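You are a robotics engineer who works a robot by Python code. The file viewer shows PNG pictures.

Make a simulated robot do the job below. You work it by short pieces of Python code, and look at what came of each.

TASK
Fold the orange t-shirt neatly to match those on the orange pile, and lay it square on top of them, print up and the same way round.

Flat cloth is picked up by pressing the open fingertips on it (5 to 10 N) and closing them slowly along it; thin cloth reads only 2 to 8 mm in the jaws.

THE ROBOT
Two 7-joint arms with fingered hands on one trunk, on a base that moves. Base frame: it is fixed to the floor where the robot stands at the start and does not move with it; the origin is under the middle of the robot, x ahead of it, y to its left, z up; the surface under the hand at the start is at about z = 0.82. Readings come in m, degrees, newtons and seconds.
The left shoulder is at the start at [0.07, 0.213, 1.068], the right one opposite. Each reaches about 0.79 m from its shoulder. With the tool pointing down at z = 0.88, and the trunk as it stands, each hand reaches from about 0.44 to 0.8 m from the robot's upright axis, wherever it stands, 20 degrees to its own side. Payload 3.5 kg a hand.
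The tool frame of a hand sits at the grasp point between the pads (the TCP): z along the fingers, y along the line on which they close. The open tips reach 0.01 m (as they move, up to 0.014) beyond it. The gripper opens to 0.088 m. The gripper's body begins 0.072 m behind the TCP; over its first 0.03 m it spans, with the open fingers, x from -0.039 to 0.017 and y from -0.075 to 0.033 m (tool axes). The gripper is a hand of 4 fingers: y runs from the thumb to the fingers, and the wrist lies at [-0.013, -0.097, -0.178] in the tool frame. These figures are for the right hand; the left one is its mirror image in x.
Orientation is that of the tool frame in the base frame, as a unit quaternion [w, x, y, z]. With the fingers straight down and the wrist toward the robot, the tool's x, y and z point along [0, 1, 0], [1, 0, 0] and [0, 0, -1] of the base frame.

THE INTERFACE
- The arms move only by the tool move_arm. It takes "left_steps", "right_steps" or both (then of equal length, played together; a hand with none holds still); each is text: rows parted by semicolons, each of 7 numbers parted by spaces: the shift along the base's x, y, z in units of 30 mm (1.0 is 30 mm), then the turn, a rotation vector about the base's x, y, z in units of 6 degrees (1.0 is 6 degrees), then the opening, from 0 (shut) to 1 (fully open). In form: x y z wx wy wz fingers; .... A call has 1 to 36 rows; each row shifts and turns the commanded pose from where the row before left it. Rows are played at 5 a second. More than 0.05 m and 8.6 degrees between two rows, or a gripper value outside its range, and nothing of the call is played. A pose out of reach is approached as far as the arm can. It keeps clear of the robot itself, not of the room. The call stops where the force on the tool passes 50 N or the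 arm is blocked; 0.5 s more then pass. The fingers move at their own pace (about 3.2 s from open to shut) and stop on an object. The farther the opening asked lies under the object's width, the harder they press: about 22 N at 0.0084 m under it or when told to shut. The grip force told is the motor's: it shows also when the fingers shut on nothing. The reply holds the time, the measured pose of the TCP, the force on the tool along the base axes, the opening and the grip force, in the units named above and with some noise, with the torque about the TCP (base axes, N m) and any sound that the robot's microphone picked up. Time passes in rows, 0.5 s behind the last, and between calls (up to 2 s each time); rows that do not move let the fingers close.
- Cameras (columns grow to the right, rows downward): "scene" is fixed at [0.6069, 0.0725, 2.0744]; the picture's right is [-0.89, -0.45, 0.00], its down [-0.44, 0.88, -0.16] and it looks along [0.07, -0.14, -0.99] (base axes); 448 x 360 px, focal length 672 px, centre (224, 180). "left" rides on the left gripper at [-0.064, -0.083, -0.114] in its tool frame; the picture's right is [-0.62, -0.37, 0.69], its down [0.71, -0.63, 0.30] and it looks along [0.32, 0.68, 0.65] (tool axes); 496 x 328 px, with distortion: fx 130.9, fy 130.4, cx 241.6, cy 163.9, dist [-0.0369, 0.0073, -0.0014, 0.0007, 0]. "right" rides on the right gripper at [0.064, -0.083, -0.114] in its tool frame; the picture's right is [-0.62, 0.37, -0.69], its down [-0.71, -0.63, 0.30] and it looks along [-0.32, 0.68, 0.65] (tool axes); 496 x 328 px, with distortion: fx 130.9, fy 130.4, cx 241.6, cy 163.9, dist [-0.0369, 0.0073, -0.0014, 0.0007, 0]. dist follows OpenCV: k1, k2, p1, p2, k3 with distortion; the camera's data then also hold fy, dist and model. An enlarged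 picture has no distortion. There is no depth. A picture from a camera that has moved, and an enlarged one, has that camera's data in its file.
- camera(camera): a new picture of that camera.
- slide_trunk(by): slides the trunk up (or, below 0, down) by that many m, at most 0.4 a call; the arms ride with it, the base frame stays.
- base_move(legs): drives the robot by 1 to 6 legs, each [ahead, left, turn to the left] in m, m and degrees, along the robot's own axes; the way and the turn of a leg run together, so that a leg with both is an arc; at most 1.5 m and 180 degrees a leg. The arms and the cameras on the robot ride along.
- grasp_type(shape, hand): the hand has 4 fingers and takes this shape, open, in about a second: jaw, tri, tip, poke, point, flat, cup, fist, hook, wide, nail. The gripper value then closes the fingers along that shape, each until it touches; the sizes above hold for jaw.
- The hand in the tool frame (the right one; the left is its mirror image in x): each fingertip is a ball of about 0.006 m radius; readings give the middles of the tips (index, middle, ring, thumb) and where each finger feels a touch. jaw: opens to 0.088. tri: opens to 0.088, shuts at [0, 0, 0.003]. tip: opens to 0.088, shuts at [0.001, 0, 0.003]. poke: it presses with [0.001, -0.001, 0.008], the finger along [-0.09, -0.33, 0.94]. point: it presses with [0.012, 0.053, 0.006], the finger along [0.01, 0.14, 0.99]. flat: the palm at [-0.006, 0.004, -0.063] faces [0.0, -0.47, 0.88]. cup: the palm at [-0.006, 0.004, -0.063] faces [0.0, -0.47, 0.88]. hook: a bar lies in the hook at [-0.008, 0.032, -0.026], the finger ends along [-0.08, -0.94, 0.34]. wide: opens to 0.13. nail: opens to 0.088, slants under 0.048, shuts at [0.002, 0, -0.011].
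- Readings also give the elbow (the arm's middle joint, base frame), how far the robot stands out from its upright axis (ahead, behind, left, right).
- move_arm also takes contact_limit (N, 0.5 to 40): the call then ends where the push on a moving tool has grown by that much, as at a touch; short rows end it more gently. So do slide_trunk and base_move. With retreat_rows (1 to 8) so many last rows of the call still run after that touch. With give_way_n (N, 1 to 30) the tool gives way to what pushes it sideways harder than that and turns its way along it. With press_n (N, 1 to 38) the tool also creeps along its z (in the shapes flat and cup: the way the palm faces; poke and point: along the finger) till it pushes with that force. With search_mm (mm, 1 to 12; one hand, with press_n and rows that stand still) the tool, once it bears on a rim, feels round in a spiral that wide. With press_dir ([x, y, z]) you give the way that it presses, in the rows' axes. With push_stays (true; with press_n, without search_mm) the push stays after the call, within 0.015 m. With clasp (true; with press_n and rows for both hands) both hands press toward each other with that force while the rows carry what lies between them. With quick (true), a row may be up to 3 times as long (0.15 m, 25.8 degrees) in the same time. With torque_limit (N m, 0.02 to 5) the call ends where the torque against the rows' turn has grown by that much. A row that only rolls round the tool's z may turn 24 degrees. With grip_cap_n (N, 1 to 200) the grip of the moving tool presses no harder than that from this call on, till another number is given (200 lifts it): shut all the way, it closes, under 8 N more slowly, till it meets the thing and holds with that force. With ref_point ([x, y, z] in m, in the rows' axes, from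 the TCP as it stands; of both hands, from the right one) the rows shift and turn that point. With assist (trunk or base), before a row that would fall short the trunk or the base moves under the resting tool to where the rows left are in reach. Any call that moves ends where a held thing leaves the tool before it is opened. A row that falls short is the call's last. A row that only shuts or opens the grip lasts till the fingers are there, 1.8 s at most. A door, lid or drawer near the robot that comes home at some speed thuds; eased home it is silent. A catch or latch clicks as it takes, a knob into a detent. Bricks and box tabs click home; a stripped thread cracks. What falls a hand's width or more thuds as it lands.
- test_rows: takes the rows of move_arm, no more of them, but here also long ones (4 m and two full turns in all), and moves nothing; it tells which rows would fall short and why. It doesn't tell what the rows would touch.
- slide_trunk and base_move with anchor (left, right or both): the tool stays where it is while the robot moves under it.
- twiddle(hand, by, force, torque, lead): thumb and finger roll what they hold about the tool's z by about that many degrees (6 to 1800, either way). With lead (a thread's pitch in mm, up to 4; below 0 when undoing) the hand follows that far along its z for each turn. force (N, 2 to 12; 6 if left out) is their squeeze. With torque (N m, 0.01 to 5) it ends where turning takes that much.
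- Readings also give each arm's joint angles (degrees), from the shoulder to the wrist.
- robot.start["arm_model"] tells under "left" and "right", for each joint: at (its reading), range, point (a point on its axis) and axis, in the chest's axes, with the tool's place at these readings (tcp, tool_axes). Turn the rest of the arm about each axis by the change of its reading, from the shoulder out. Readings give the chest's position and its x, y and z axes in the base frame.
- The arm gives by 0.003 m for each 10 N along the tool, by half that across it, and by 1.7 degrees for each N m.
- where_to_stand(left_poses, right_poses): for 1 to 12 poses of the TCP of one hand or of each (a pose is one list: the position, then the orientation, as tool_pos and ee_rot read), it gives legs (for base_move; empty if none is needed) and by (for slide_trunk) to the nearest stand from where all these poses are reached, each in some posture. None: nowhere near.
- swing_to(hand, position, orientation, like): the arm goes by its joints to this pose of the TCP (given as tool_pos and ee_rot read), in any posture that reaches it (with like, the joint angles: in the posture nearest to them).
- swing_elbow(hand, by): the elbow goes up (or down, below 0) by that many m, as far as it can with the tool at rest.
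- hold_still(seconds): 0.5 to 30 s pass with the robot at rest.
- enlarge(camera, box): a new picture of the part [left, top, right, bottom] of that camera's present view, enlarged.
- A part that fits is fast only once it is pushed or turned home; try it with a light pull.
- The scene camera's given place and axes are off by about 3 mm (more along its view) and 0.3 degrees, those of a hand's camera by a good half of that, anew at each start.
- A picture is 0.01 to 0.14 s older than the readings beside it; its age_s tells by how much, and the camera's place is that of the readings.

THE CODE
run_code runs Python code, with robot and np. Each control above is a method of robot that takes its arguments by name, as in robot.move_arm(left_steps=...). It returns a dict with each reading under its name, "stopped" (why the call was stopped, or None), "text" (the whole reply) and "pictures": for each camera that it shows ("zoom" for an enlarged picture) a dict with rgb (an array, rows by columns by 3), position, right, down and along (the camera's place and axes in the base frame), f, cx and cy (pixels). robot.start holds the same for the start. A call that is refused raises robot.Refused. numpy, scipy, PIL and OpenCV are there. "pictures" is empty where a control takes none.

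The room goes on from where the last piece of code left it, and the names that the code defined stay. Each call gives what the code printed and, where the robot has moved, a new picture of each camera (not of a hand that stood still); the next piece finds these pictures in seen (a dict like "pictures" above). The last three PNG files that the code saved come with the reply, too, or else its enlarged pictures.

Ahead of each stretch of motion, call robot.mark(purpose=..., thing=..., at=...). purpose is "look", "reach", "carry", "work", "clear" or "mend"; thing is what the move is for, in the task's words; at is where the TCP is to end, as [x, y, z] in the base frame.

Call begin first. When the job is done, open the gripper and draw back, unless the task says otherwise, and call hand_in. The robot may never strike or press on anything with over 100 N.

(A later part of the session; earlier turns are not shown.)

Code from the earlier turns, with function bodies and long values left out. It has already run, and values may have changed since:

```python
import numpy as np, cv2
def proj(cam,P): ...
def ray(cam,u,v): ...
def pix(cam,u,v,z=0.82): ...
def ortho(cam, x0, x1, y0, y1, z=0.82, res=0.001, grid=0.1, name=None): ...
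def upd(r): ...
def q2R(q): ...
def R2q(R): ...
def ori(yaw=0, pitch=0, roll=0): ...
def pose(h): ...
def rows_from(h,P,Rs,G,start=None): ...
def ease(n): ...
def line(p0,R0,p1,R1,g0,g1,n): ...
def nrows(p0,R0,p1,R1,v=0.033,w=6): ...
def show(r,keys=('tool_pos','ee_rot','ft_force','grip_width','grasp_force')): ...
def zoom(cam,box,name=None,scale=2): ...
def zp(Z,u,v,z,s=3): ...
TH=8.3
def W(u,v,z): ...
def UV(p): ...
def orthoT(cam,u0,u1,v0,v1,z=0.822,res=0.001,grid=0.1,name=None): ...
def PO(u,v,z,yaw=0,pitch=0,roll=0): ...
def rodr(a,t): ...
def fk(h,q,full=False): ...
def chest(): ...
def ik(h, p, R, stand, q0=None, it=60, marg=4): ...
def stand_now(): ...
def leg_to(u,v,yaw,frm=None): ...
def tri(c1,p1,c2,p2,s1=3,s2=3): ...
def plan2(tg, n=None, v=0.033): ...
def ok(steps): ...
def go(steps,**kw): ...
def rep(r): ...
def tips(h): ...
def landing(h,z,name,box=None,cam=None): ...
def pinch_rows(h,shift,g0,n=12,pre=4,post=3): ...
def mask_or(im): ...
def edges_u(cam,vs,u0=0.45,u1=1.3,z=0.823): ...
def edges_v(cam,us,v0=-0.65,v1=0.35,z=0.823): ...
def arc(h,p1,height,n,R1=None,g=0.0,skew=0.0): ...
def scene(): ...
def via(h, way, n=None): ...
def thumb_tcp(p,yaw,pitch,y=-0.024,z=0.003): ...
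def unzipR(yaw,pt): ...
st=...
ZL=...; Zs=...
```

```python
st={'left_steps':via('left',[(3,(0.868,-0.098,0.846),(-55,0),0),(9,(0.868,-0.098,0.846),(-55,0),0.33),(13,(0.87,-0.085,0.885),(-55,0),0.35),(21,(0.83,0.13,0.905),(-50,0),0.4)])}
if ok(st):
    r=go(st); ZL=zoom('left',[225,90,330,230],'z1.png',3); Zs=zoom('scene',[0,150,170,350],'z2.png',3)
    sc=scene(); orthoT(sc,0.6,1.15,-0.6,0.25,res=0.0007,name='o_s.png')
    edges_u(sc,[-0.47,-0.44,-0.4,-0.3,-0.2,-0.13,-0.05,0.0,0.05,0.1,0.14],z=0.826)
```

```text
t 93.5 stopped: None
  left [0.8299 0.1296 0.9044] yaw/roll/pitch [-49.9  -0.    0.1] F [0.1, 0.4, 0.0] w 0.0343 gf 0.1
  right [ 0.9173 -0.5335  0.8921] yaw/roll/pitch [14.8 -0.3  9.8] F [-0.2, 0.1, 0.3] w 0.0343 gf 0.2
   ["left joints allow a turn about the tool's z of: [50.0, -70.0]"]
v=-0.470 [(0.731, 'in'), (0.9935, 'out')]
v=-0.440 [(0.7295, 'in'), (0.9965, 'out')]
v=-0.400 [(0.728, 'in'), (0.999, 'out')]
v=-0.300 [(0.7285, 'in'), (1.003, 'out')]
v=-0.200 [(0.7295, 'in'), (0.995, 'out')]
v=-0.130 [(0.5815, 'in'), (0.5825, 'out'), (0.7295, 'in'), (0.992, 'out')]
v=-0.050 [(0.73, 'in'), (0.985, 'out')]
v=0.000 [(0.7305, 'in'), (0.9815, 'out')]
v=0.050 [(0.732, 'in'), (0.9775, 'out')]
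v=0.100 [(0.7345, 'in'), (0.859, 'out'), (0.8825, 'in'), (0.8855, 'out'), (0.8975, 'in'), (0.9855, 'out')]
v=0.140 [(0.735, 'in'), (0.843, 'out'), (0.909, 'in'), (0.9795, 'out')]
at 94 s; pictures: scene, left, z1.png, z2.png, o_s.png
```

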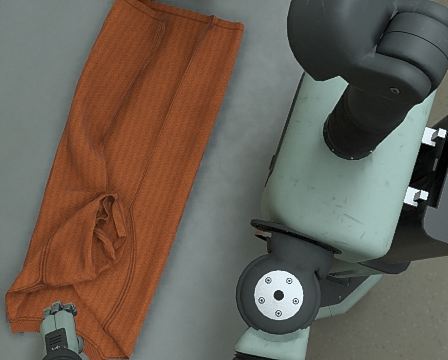

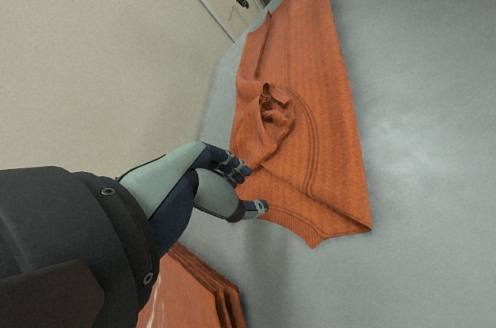

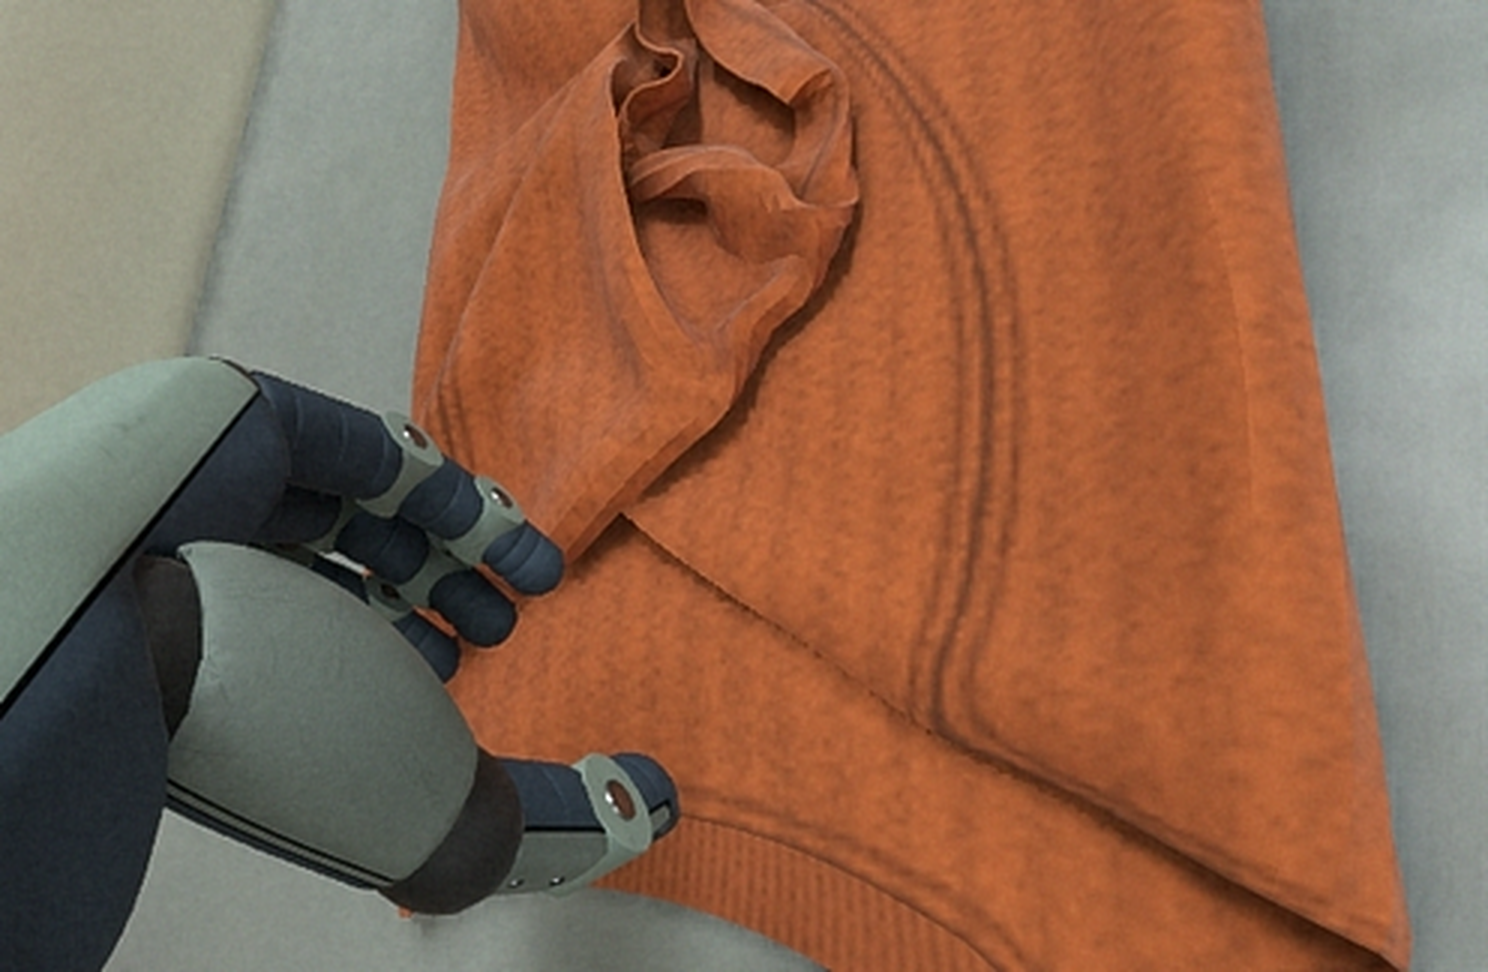

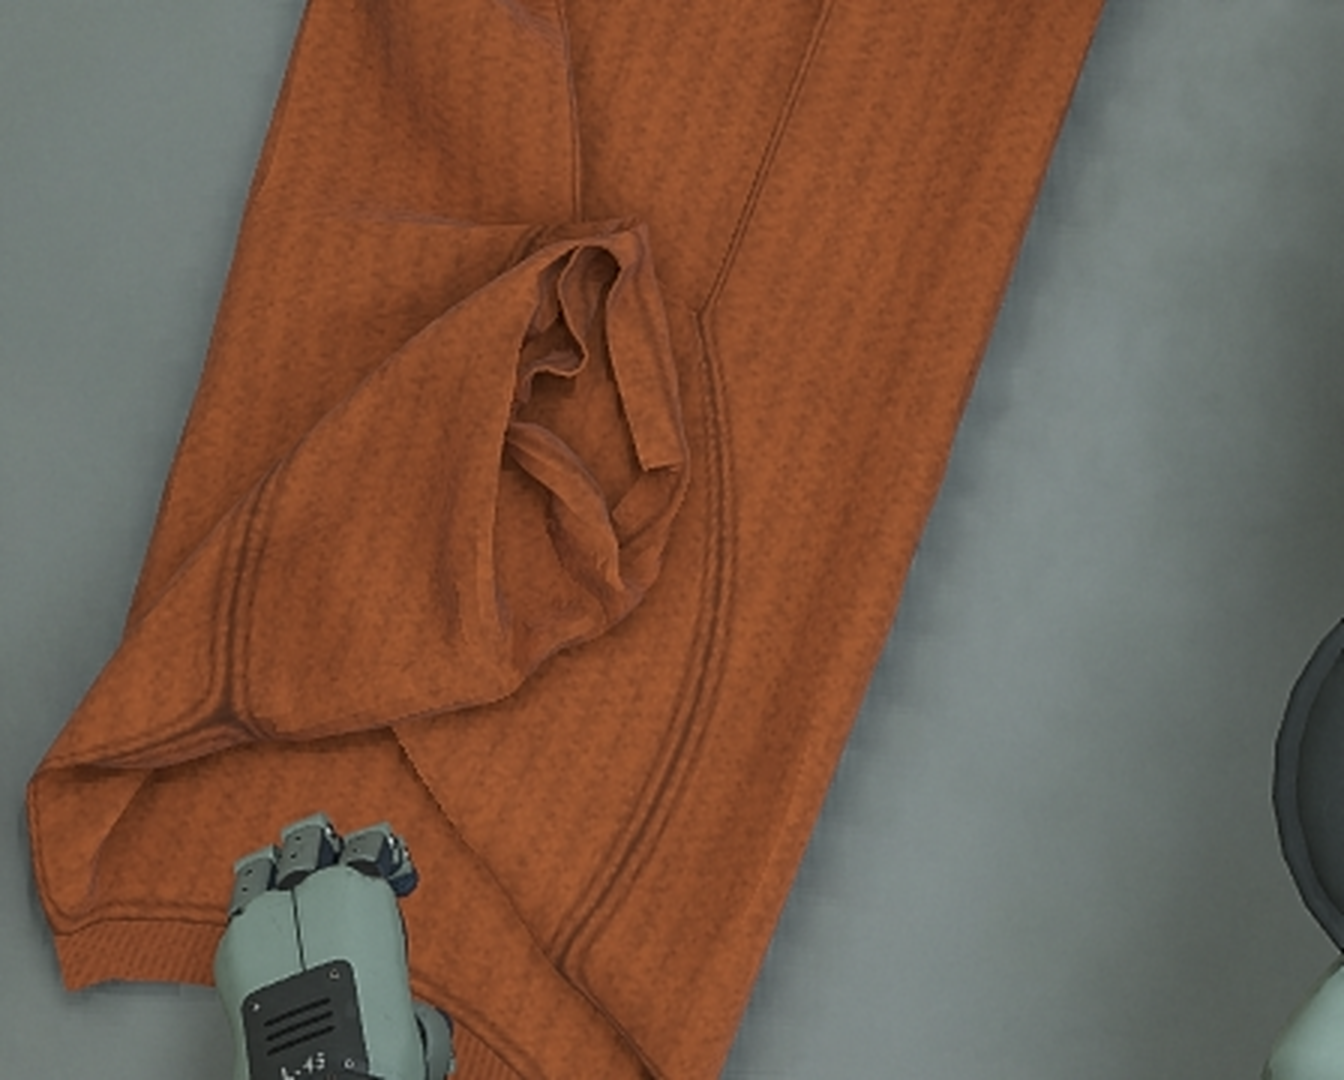

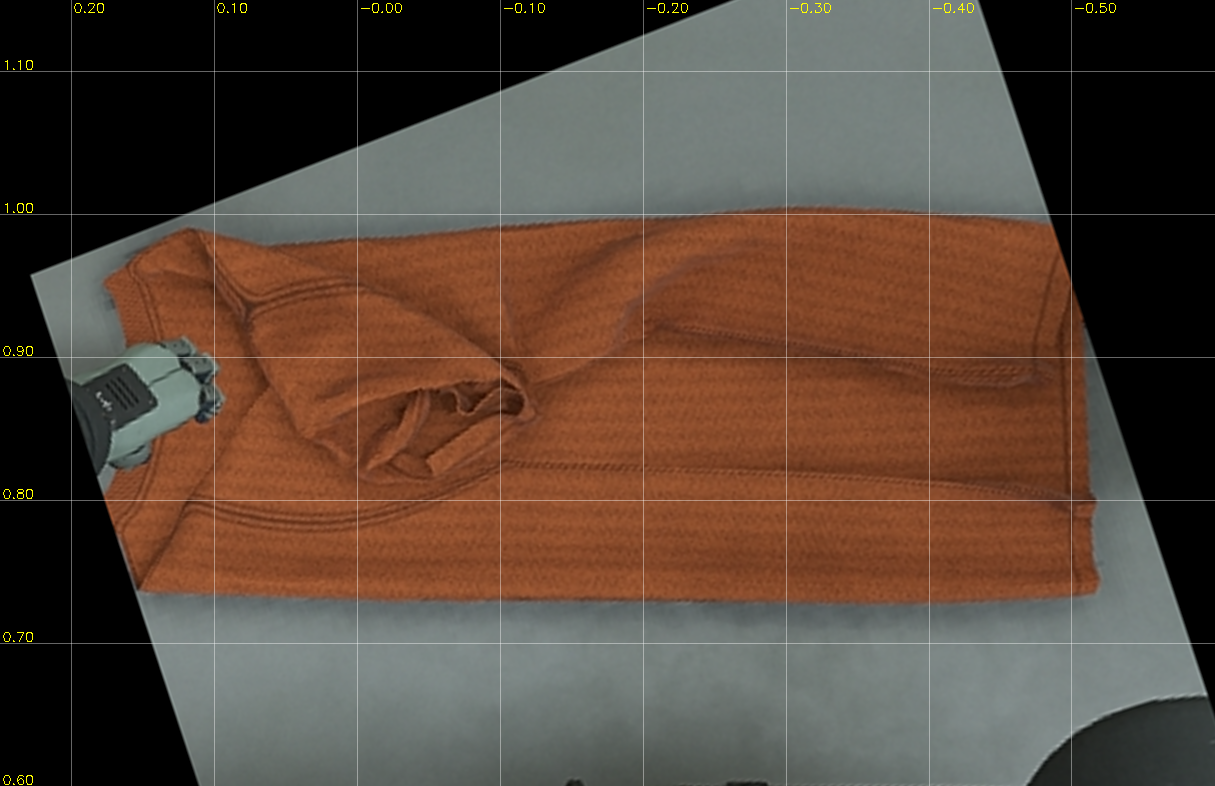

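```python
robot.mark(purpose='mend',thing='the tucked-in far cuff of the orange t-shirt',at=W(0.855,-0.045,0.885).tolist())
r=upd(robot.base_move(legs=[leg_to(0.335,-0.243,0)])); rep(r); print(stand_now())
ZsA=zoom('scene',[50,175,150,285],'z2.png',3)
st=plan2({'left':(W(0.85,-0.04,0.885),ori(TH+10,0),0.25)})
if ok(st):
    r=go(st); ZL=zoom('left',[215,140,335,260],'z1.png',3)
```

```text
t 95.4 stopped: None
  left [0.6917 0.1302 0.905 ] yaw/roll/pitch [-49.8  -0.1   0.2] F [0.2, 0.0, -0.3] w 0.0343 gf 0.0
  right [ 0.7807 -0.5323  0.8923] yaw/roll/pitch [14.9 -0.2  9.9] F [0.2, -0.2, 0.1] w 0.0343 gf 0.1
(np.float64(0.3367734579058025), np.float64(-0.24144427524828313), -0.20000000000000107, 1.2061)
t 98.6 stopped: None
  left [ 0.851  -0.0394  0.8847] yaw/roll/pitch [ 9.7 -0.1 -0.2] F [0.1, 0.3, -0.1] w 0.0223 gf 0.1
  right [ 0.7809 -0.5331  0.8917] yaw/roll/pitch [14.9 -0.2  9.7] F [-0.1, 0.4, 0.5] w 0.0343 gf 0.1
   ["left joints allow a turn about the tool's z of: [240.0, -230.0]"]
at 99 s; pictures: scene, right, left, z2.png, z1.png
```

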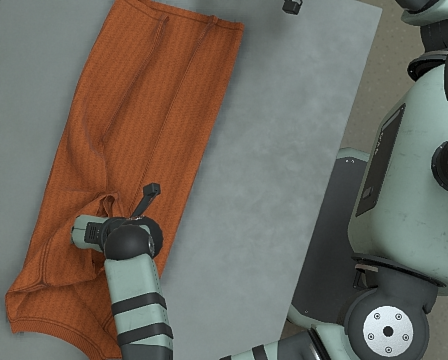

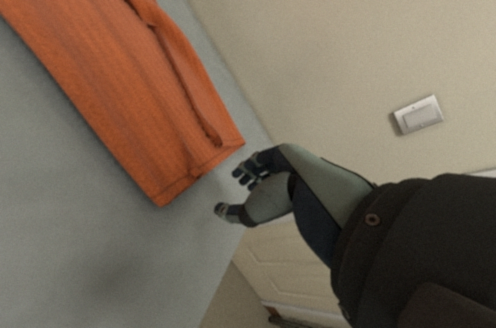

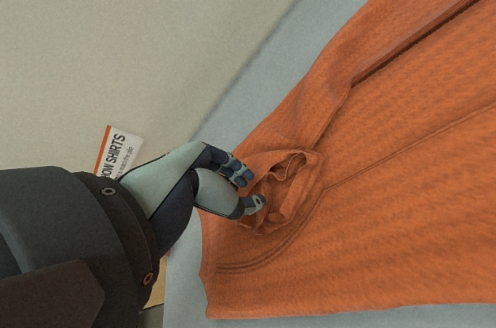

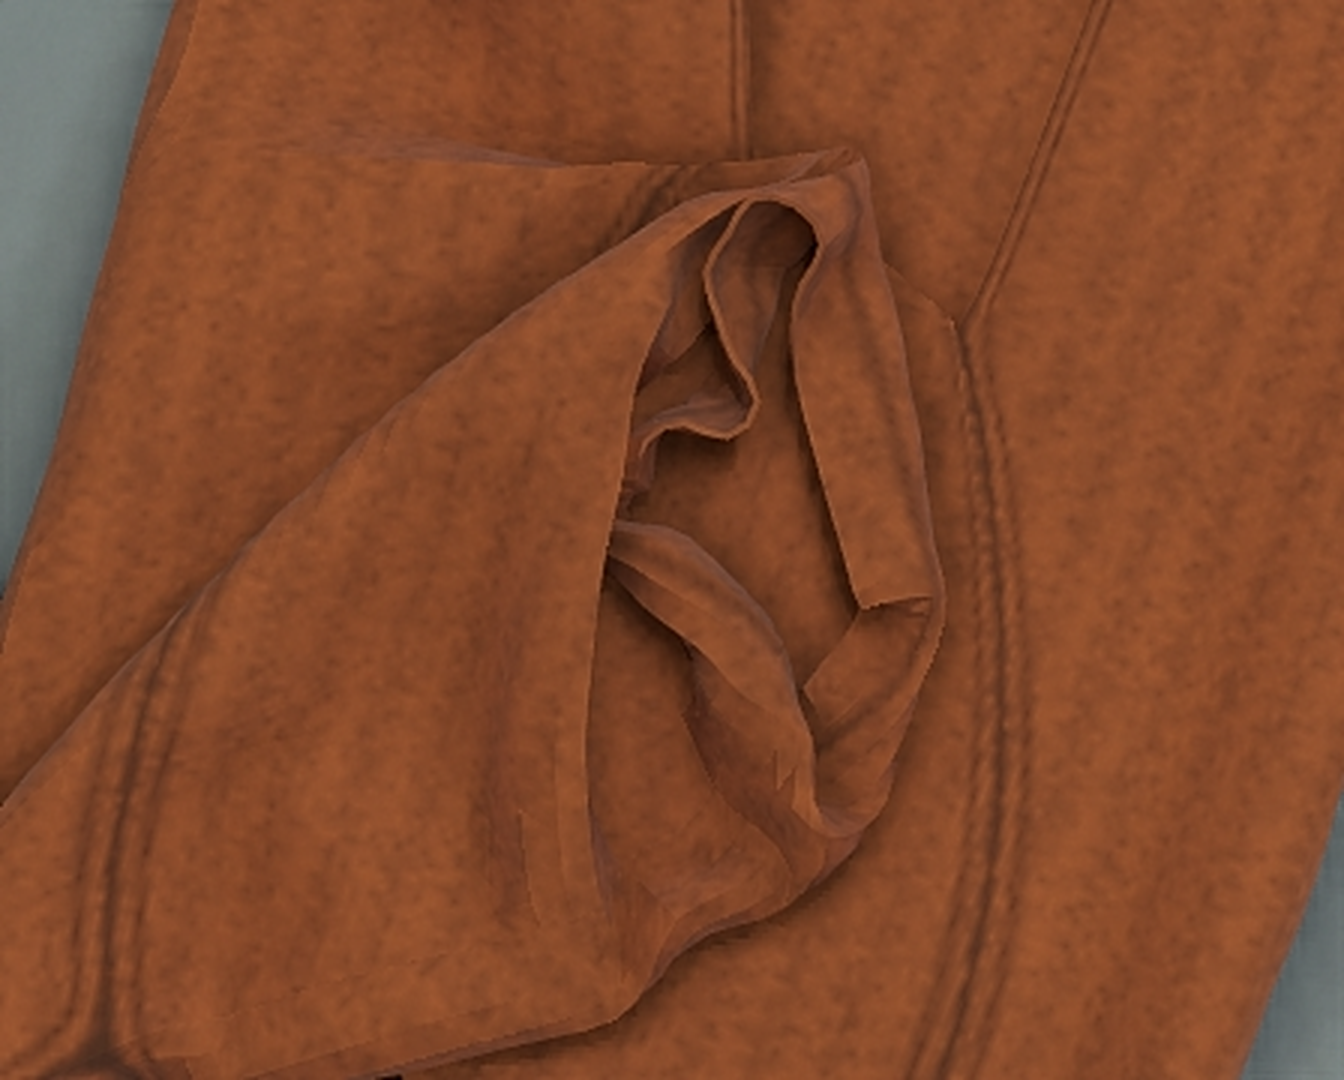

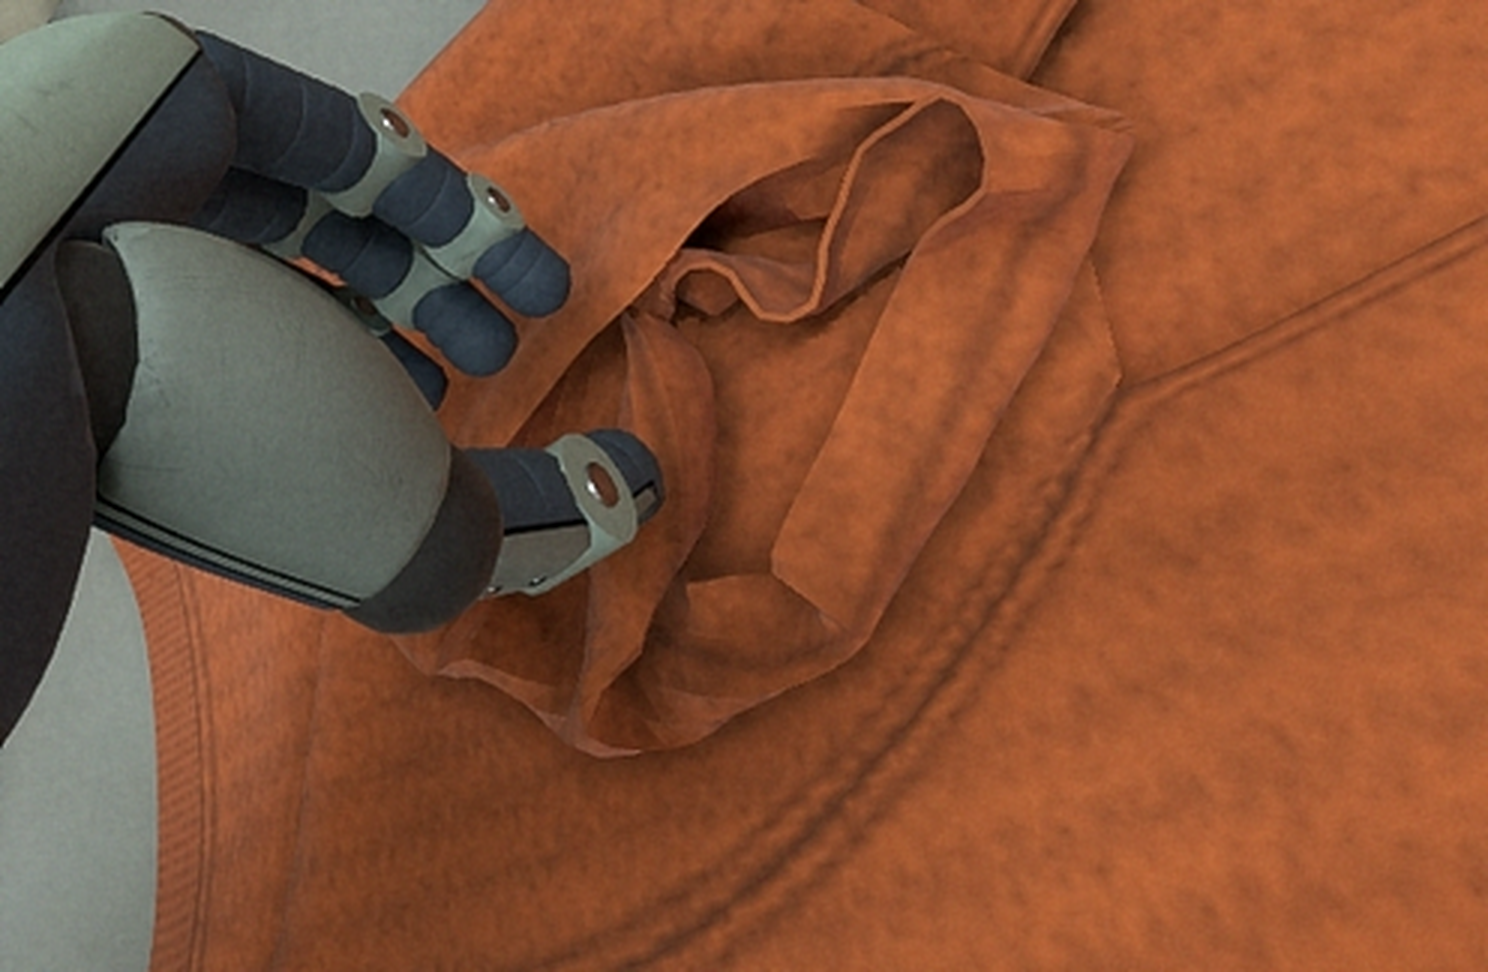

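```python
for n,a,b in [('arch',(940,95),(760,198)),('w1',(858,150),(708,270)),('w2',(815,305),(753,410)),('w3',(770,318),(728,437)),('w4',(705,262),(668,428)),('knot',(630,315),(615,520)),('kink',(778,575),(862,607)),('kink2',(838,628),(930,598)),('notch',(688,585),(805,688)),('corner',(1135,135),(860,155)),('near armpit',(1120,385),(955,325))]:
    print(n,tri(ZL,a,ZsA,b))
Zk=zoom('left',[255,160,295,195],'z2.png',3)
```

```text
arch (array([ 0.8615, -0.109 ,  0.8676]), 0.0062)
w1 (array([ 0.8672, -0.0942,  0.86  ]), 0.006)
w2 (array([ 0.8515, -0.0739,  0.8563]), 0.0033)
w3 (array([ 0.8534, -0.0675,  0.8581]), 0.0042)
w4 (array([ 0.8631, -0.0652,  0.8663]), 0.0037)
knot (array([ 0.8675, -0.0464,  0.8603]), 0.0043)
kink (array([ 0.8208, -0.0468,  0.8523]), 0.0024)
kink2 (array([ 0.8098, -0.0525,  0.854 ]), 0.0009)
notch (array([ 0.8268, -0.0295,  0.8481]), 0.0018)
corner (array([ 0.8519, -0.1243,  0.843 ]), 0.0064)
near armpit (array([ 0.8219, -0.1012,  0.8513]), 0.0033)
at 99 s; pictures: z2.png
```

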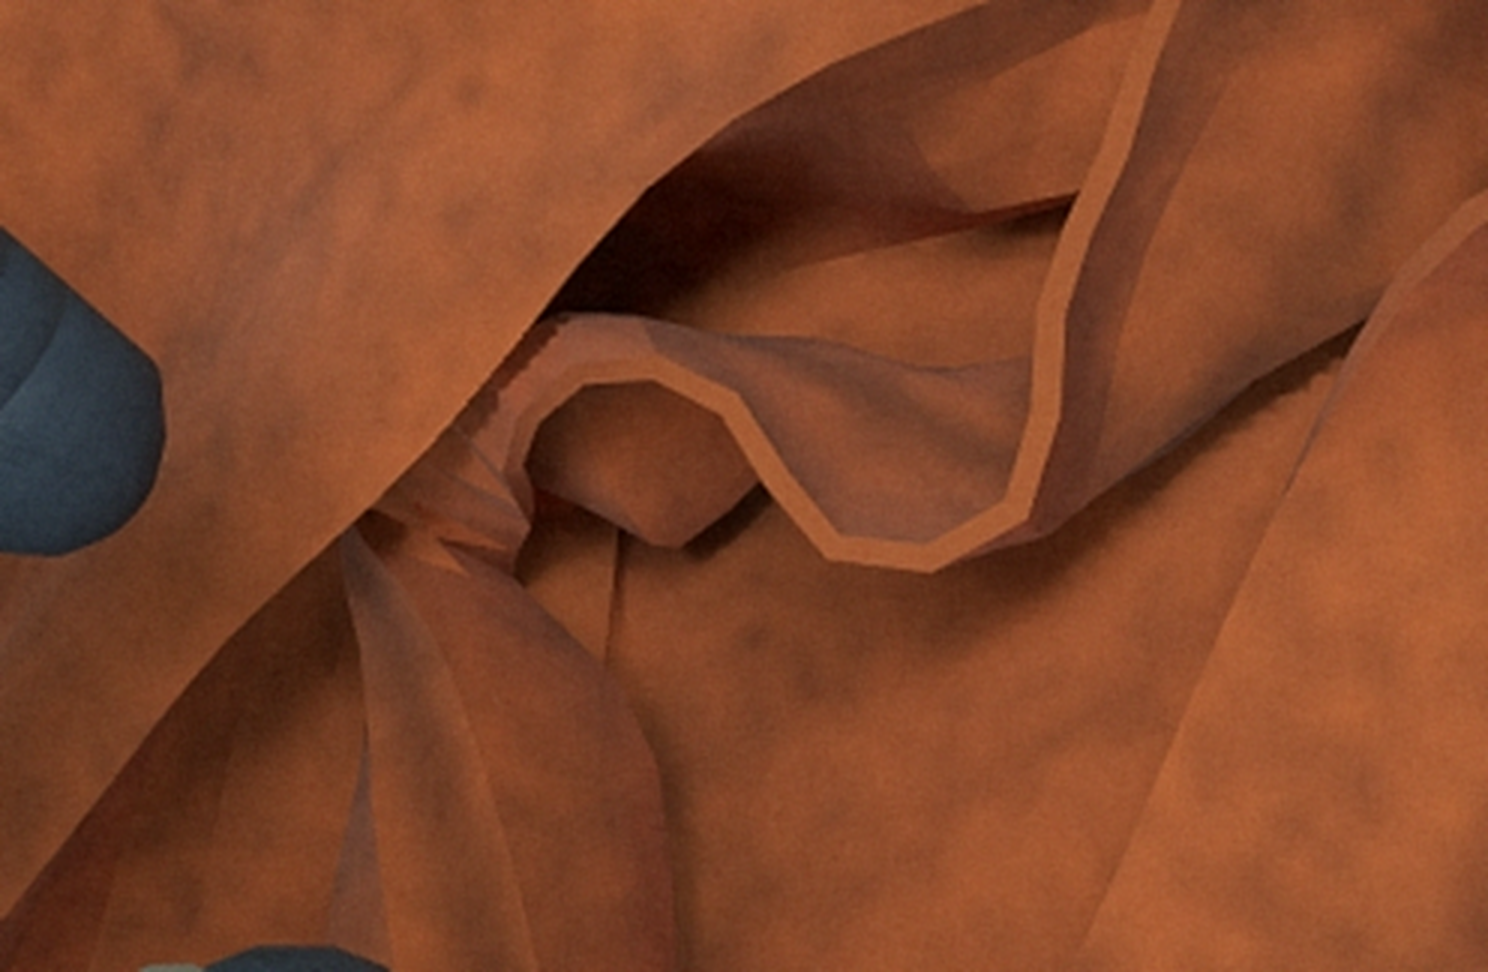

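```python
st=plan2({'left':(W(0.846,-0.031,0.862),ori(TH+45,6),0.22),'right':(W(0.892,-0.445,0.862),ori(TH+5,7),0.3)},n=8)
if ok(st):
    r=go(st); ZL2=landing('left',0.832,'z1.png',box=[205,140,305,235]); ZR=landing('right',0.828,'z2.png')
```

```text
t 100.8 stopped: None
  left [ 0.8453 -0.0307  0.862 ] yaw/roll/pitch [45.3  0.2  6. ] F [0.3, 0.1, -0.1] w 0.0206 gf 0.0
  right [ 0.8922 -0.4448  0.8627] yaw/roll/pitch [ 4.9 -0.2  7.1] F [-0.3, 0.1, 0.3] w 0.0269 gf 0.0
   ["left joints allow a turn about the tool's z of: [260.0, -180.0]", "right joints allow a turn about the tool's z of: [260.0, -100.0]"]
at 101 s; pictures: scene, right, left, z1.png, z2.png
```

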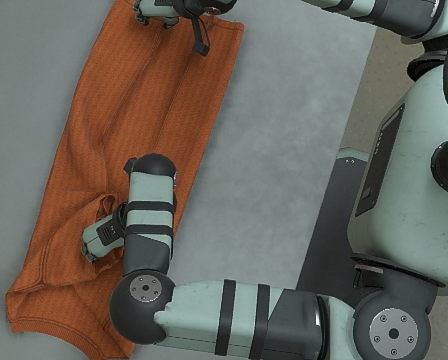

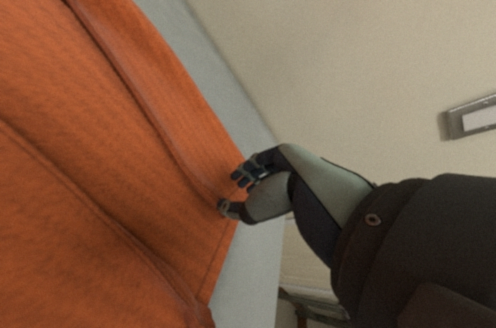

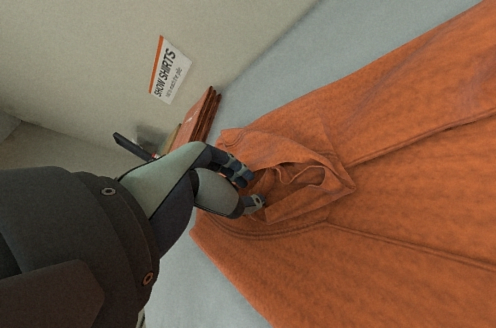

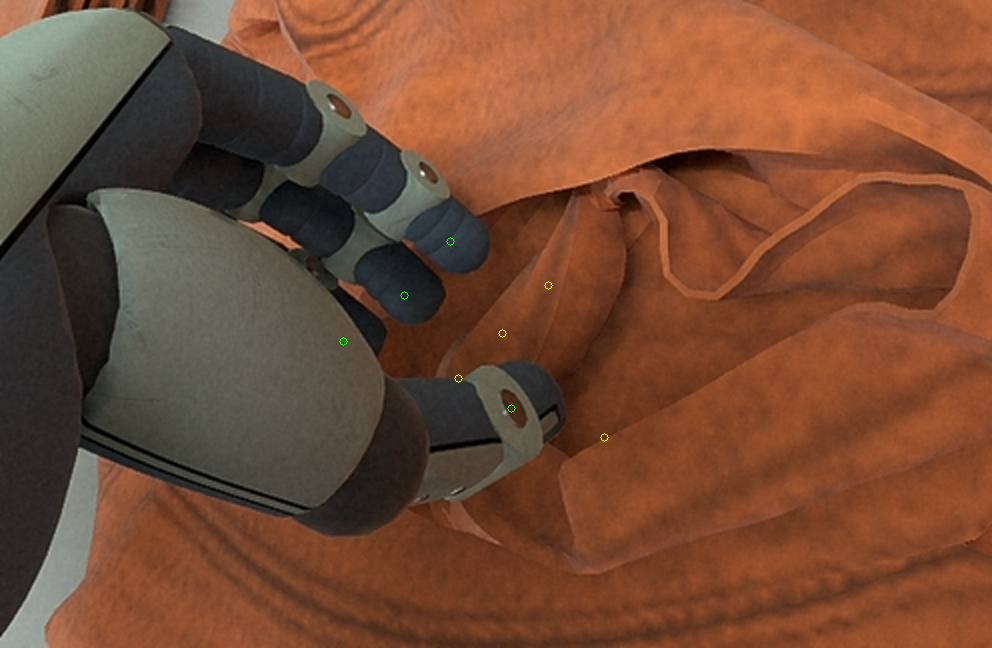

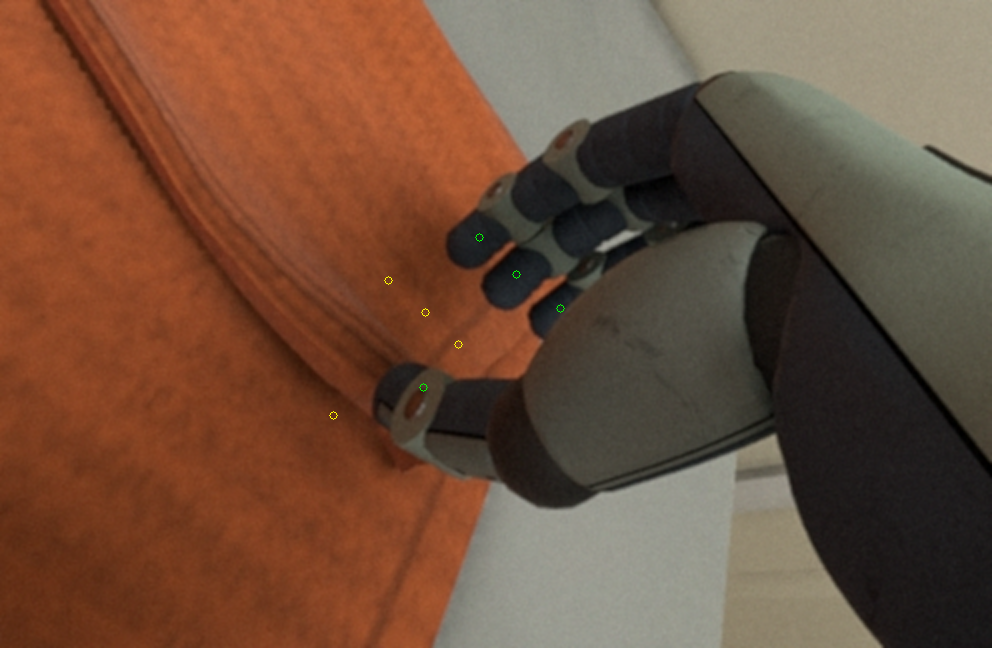

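```python
for n,a,b in [('kink',(778,575),(562,465)),('kink2',(838,628),(577,562)),('w3',(770,318),(700,297)),('w2',(815,305),(725,290)),('knot',(628,315),(575,197)),('w1',(858,150),(860,180)),('near armpit',(1120,385),(975,540))]:
    print(n,tri(ZL,a,ZL2,b,3,2),tri(ZL2,b,ZsA,{'kink':(862,607),'kink2':(930,598),'w3':(728,437),'w2':(753,410),'knot':(615,520),'w1':(708,270),'near armpit':(955,325)}[n],2,3))
orthoT(ZsA,0.79,0.92,-0.13,0.04,z=0.838,res=0.00015,grid=0.02,name='z3.png'); print([UV(t).round(4) for t in tips('left')])
```

```text
kink (array([ 0.8258, -0.037 ,  0.834 ]), 0.003) (array([ 0.8248, -0.0468,  0.8471]), 0.0038)
kink2 (array([ 0.8124, -0.0459,  0.8387]), 0.0002) (array([ 0.8123, -0.0525,  0.8468]), 0.0017)
w3 (array([ 0.859 , -0.0614,  0.8403]), 0.0034) (array([ 0.8559, -0.069 ,  0.8501]), 0.0016)
w2 (array([ 0.8583, -0.0679,  0.8407]), 0.0013) (array([ 0.8543, -0.0752,  0.8539]), 0.002)
knot (array([ 0.8742, -0.038 ,  0.8465]), 0.0001) (array([ 0.8697, -0.0477,  0.8578]), 0.0001)
w1 (array([ 0.8746, -0.0891,  0.8452]), 0.0004) (array([ 0.8681, -0.0965,  0.8621]), 0.0006)
near armpit (array([ 0.83  , -0.0967,  0.817 ]), 0.0005) (array([ 0.8279, -0.1027,  0.8349]), 0.0034)
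[array([ 0.861 , -0.0227,  0.861 ]), array([ 0.8502, -0.0127,  0.8606]), array([ 0.8395, -0.0024,  0.8645]), array([ 0.8332, -0.0426,  0.8576])]
at 101 s; pictures: z3.png
```

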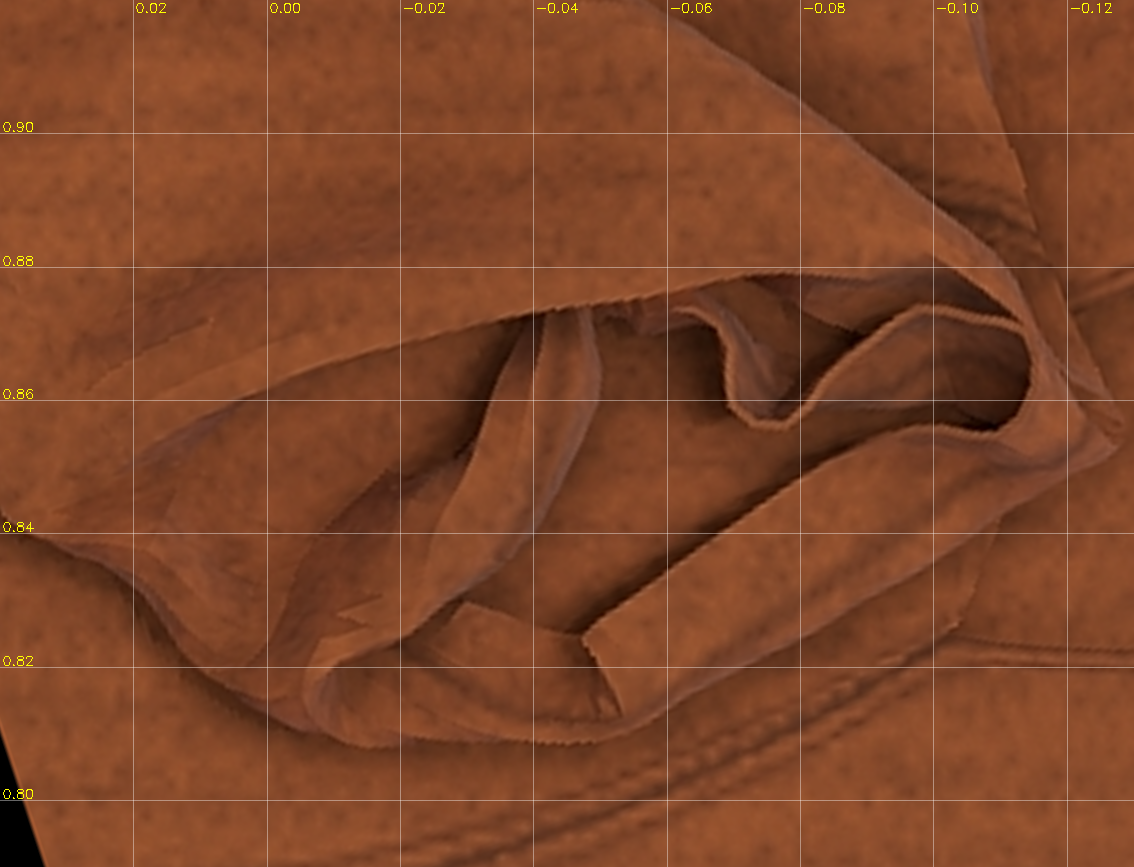

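```python
st={'left_steps':via('left',[(2,(0.846,-0.024,0.858),(55,3),0.28),(6,(0.846,-0.024,0.8415),(55,3),0.28),(13,(0.846,-0.024,0.8415),(55,3),0),(16,(0.846,-0.024,0.8415),(55,3),0),(21,(0.84,-0.024,0.875),(45,3),0)]),
    'right_steps':via('right',[(2,(0.891,-0.445,0.856),(5,7),0.3),(6,(0.890,-0.445,0.840),(5,7),0.3),(13,(0.900,-0.444,0.840),(5,7),0),(16,(0.900,-0.444,0.840),(5,7),0),(21,(0.903,-0.462,0.852),(3,7),0)])}
if ok(st):
    r=go(st); ZL=zoom('left',[200,130,370,270],'z1.png',3); ZR=zoom('right',[140,100,300,260],'z2.png',2)
    sc=scene(); orthoT(sc,0.6,1.15,-0.6,0.25,res=0.0007,name='o_s.png')
```

```text
t 105.9 stopped: None
  left [ 0.8407 -0.0245  0.8746] yaw/roll/pitch [45.   0.2  3.1] F [0.2, 0.2, 0.1] w 0.0014 gf 22.4
  right [ 0.9027 -0.463   0.851 ] yaw/roll/pitch [3.3 0.4 6.8] F [-0.3, 0.4, 0.2] w 0.005 gf 22.0
   ["left joints allow a turn about the tool's z of: [260.0, -170.0]", "right joints allow a turn about the tool's z of: [170.0, -90.0]"]
at 106 s; pictures: scene, right, left, z1.png, z2.png, o_s.png
```

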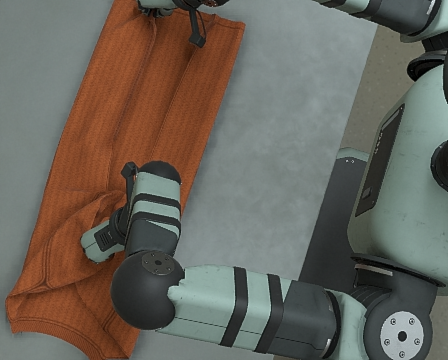

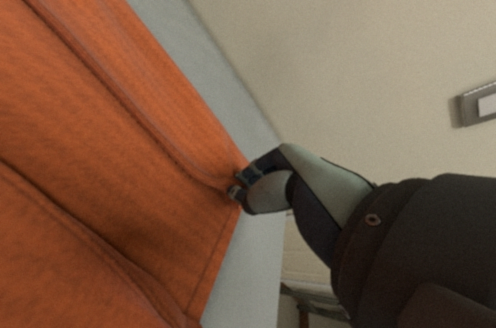

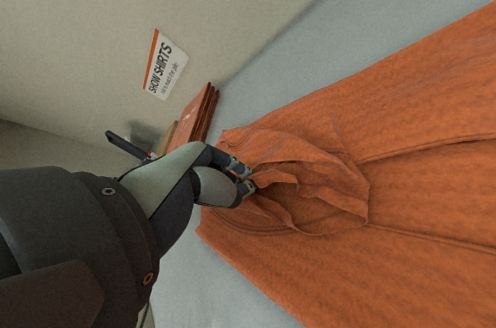

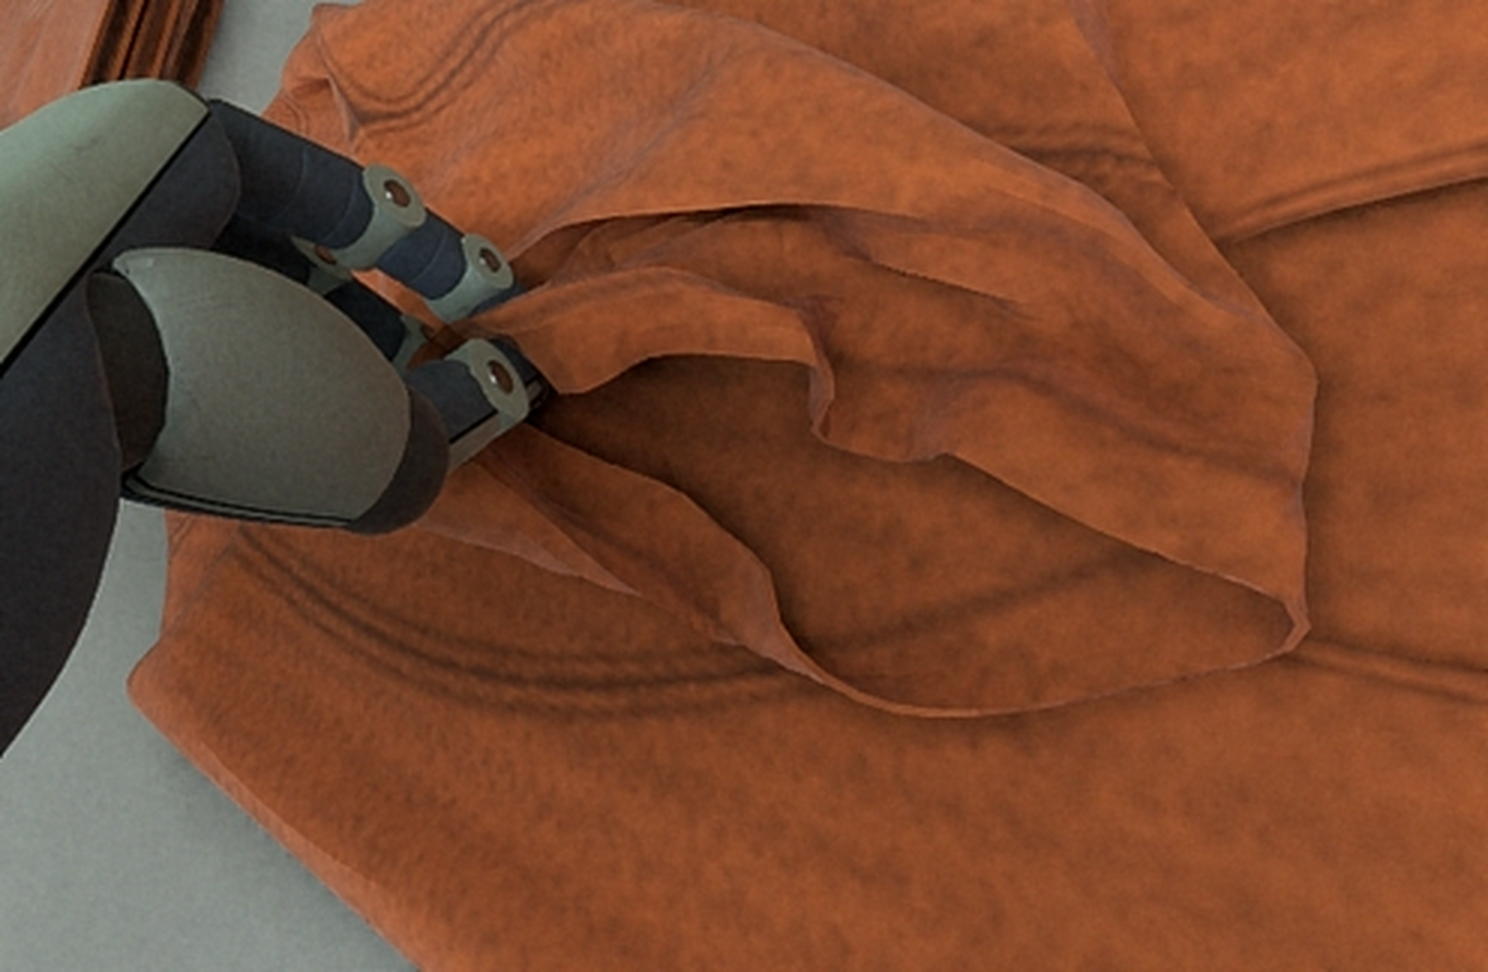

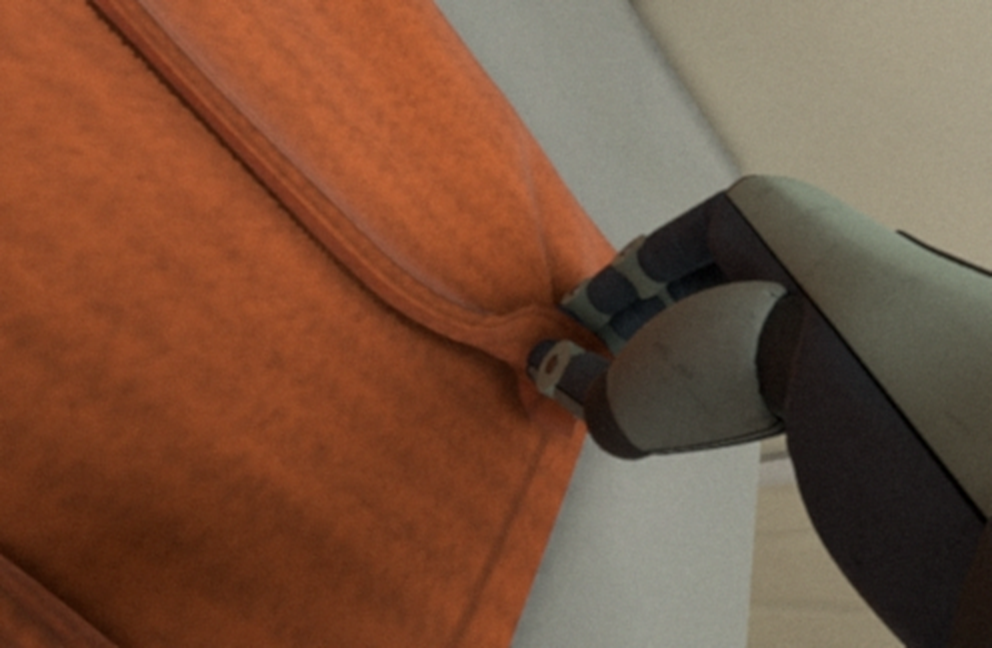

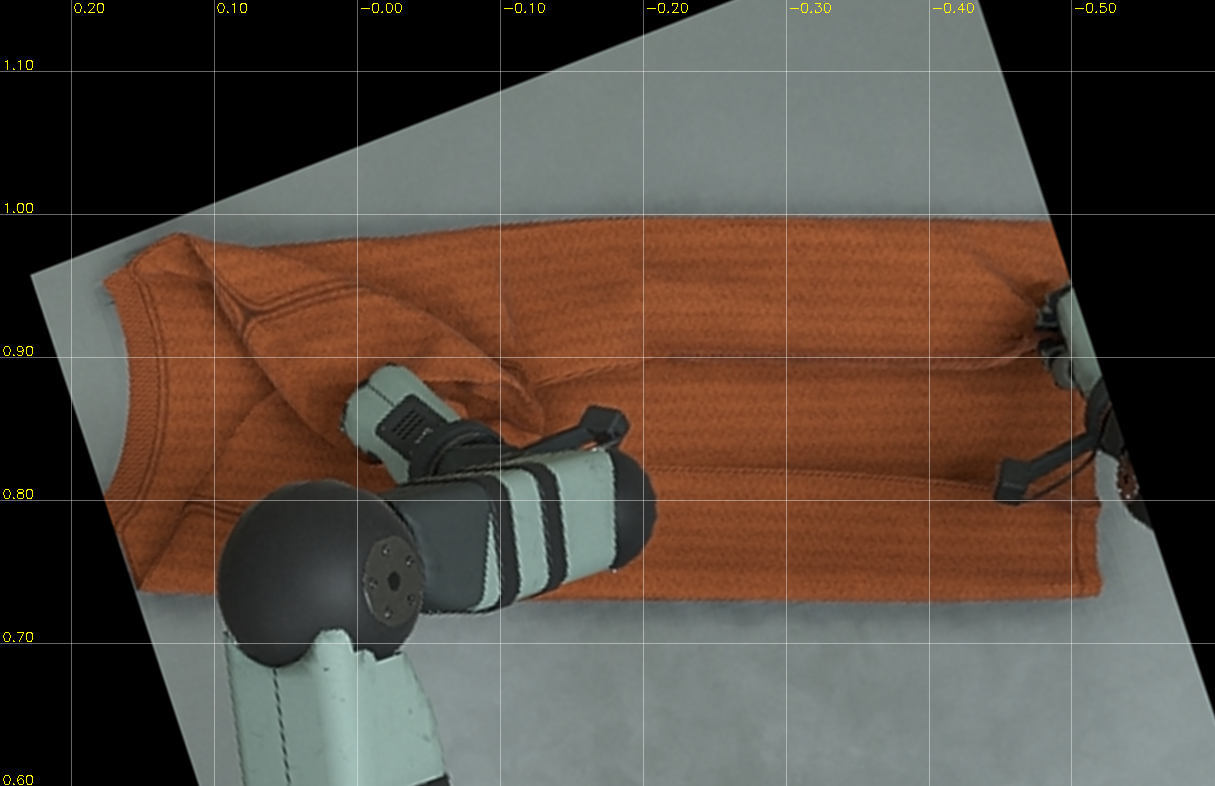

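```python
def circ(uc,r,deg,z0=0.832): a=np.radians(deg); return uc-r*np.cos(a), z0+r*np.sin(a)
wl=[];wr=[]
for i,d in zip((4,8,12,16),(25,48,70,90)):
    u,z=circ(1.003,0.192,d); wl.append((i,(u,-0.012,z),(27,0),0))
    u,z=circ(1.0,0.088,d); wr.append((i,(u,-0.466,z+0.004),(0,5),0))
st={'left_steps':via('left',wl),'right_steps':via('right',wr)}
if ok(st):
    r=go(st); ZL=zoom('left',[180,110,400,328],'z1.png',2); ZR=zoom('right',[40,40,300,300],'z2.png',2)
    sc=scene(); orthoT(sc,0.6,1.15,-0.6,0.25,res=0.0007,name='o_s.png')
```

```text
t 110.3 stopped: None
  left [ 1.0028 -0.0118  1.0244] yaw/roll/pitch [26.9 -0.2  0.2] F [0.0, 0.3, -0.2] w 0.0 gf 22.4
  right [ 0.9997 -0.4653  0.9239] yaw/roll/pitch [-0.1  0.   5.3] F [-0.2, 0.1, 0.1] w 0.005 gf 21.6
   ["left joints allow a turn about the tool's z of: [90.0, -30.0]", "right joints allow a turn about the tool's z of: [90.0, -60.0]"]
at 111 s; pictures: scene, right, left, z1.png, z2.png, o_s.png
```

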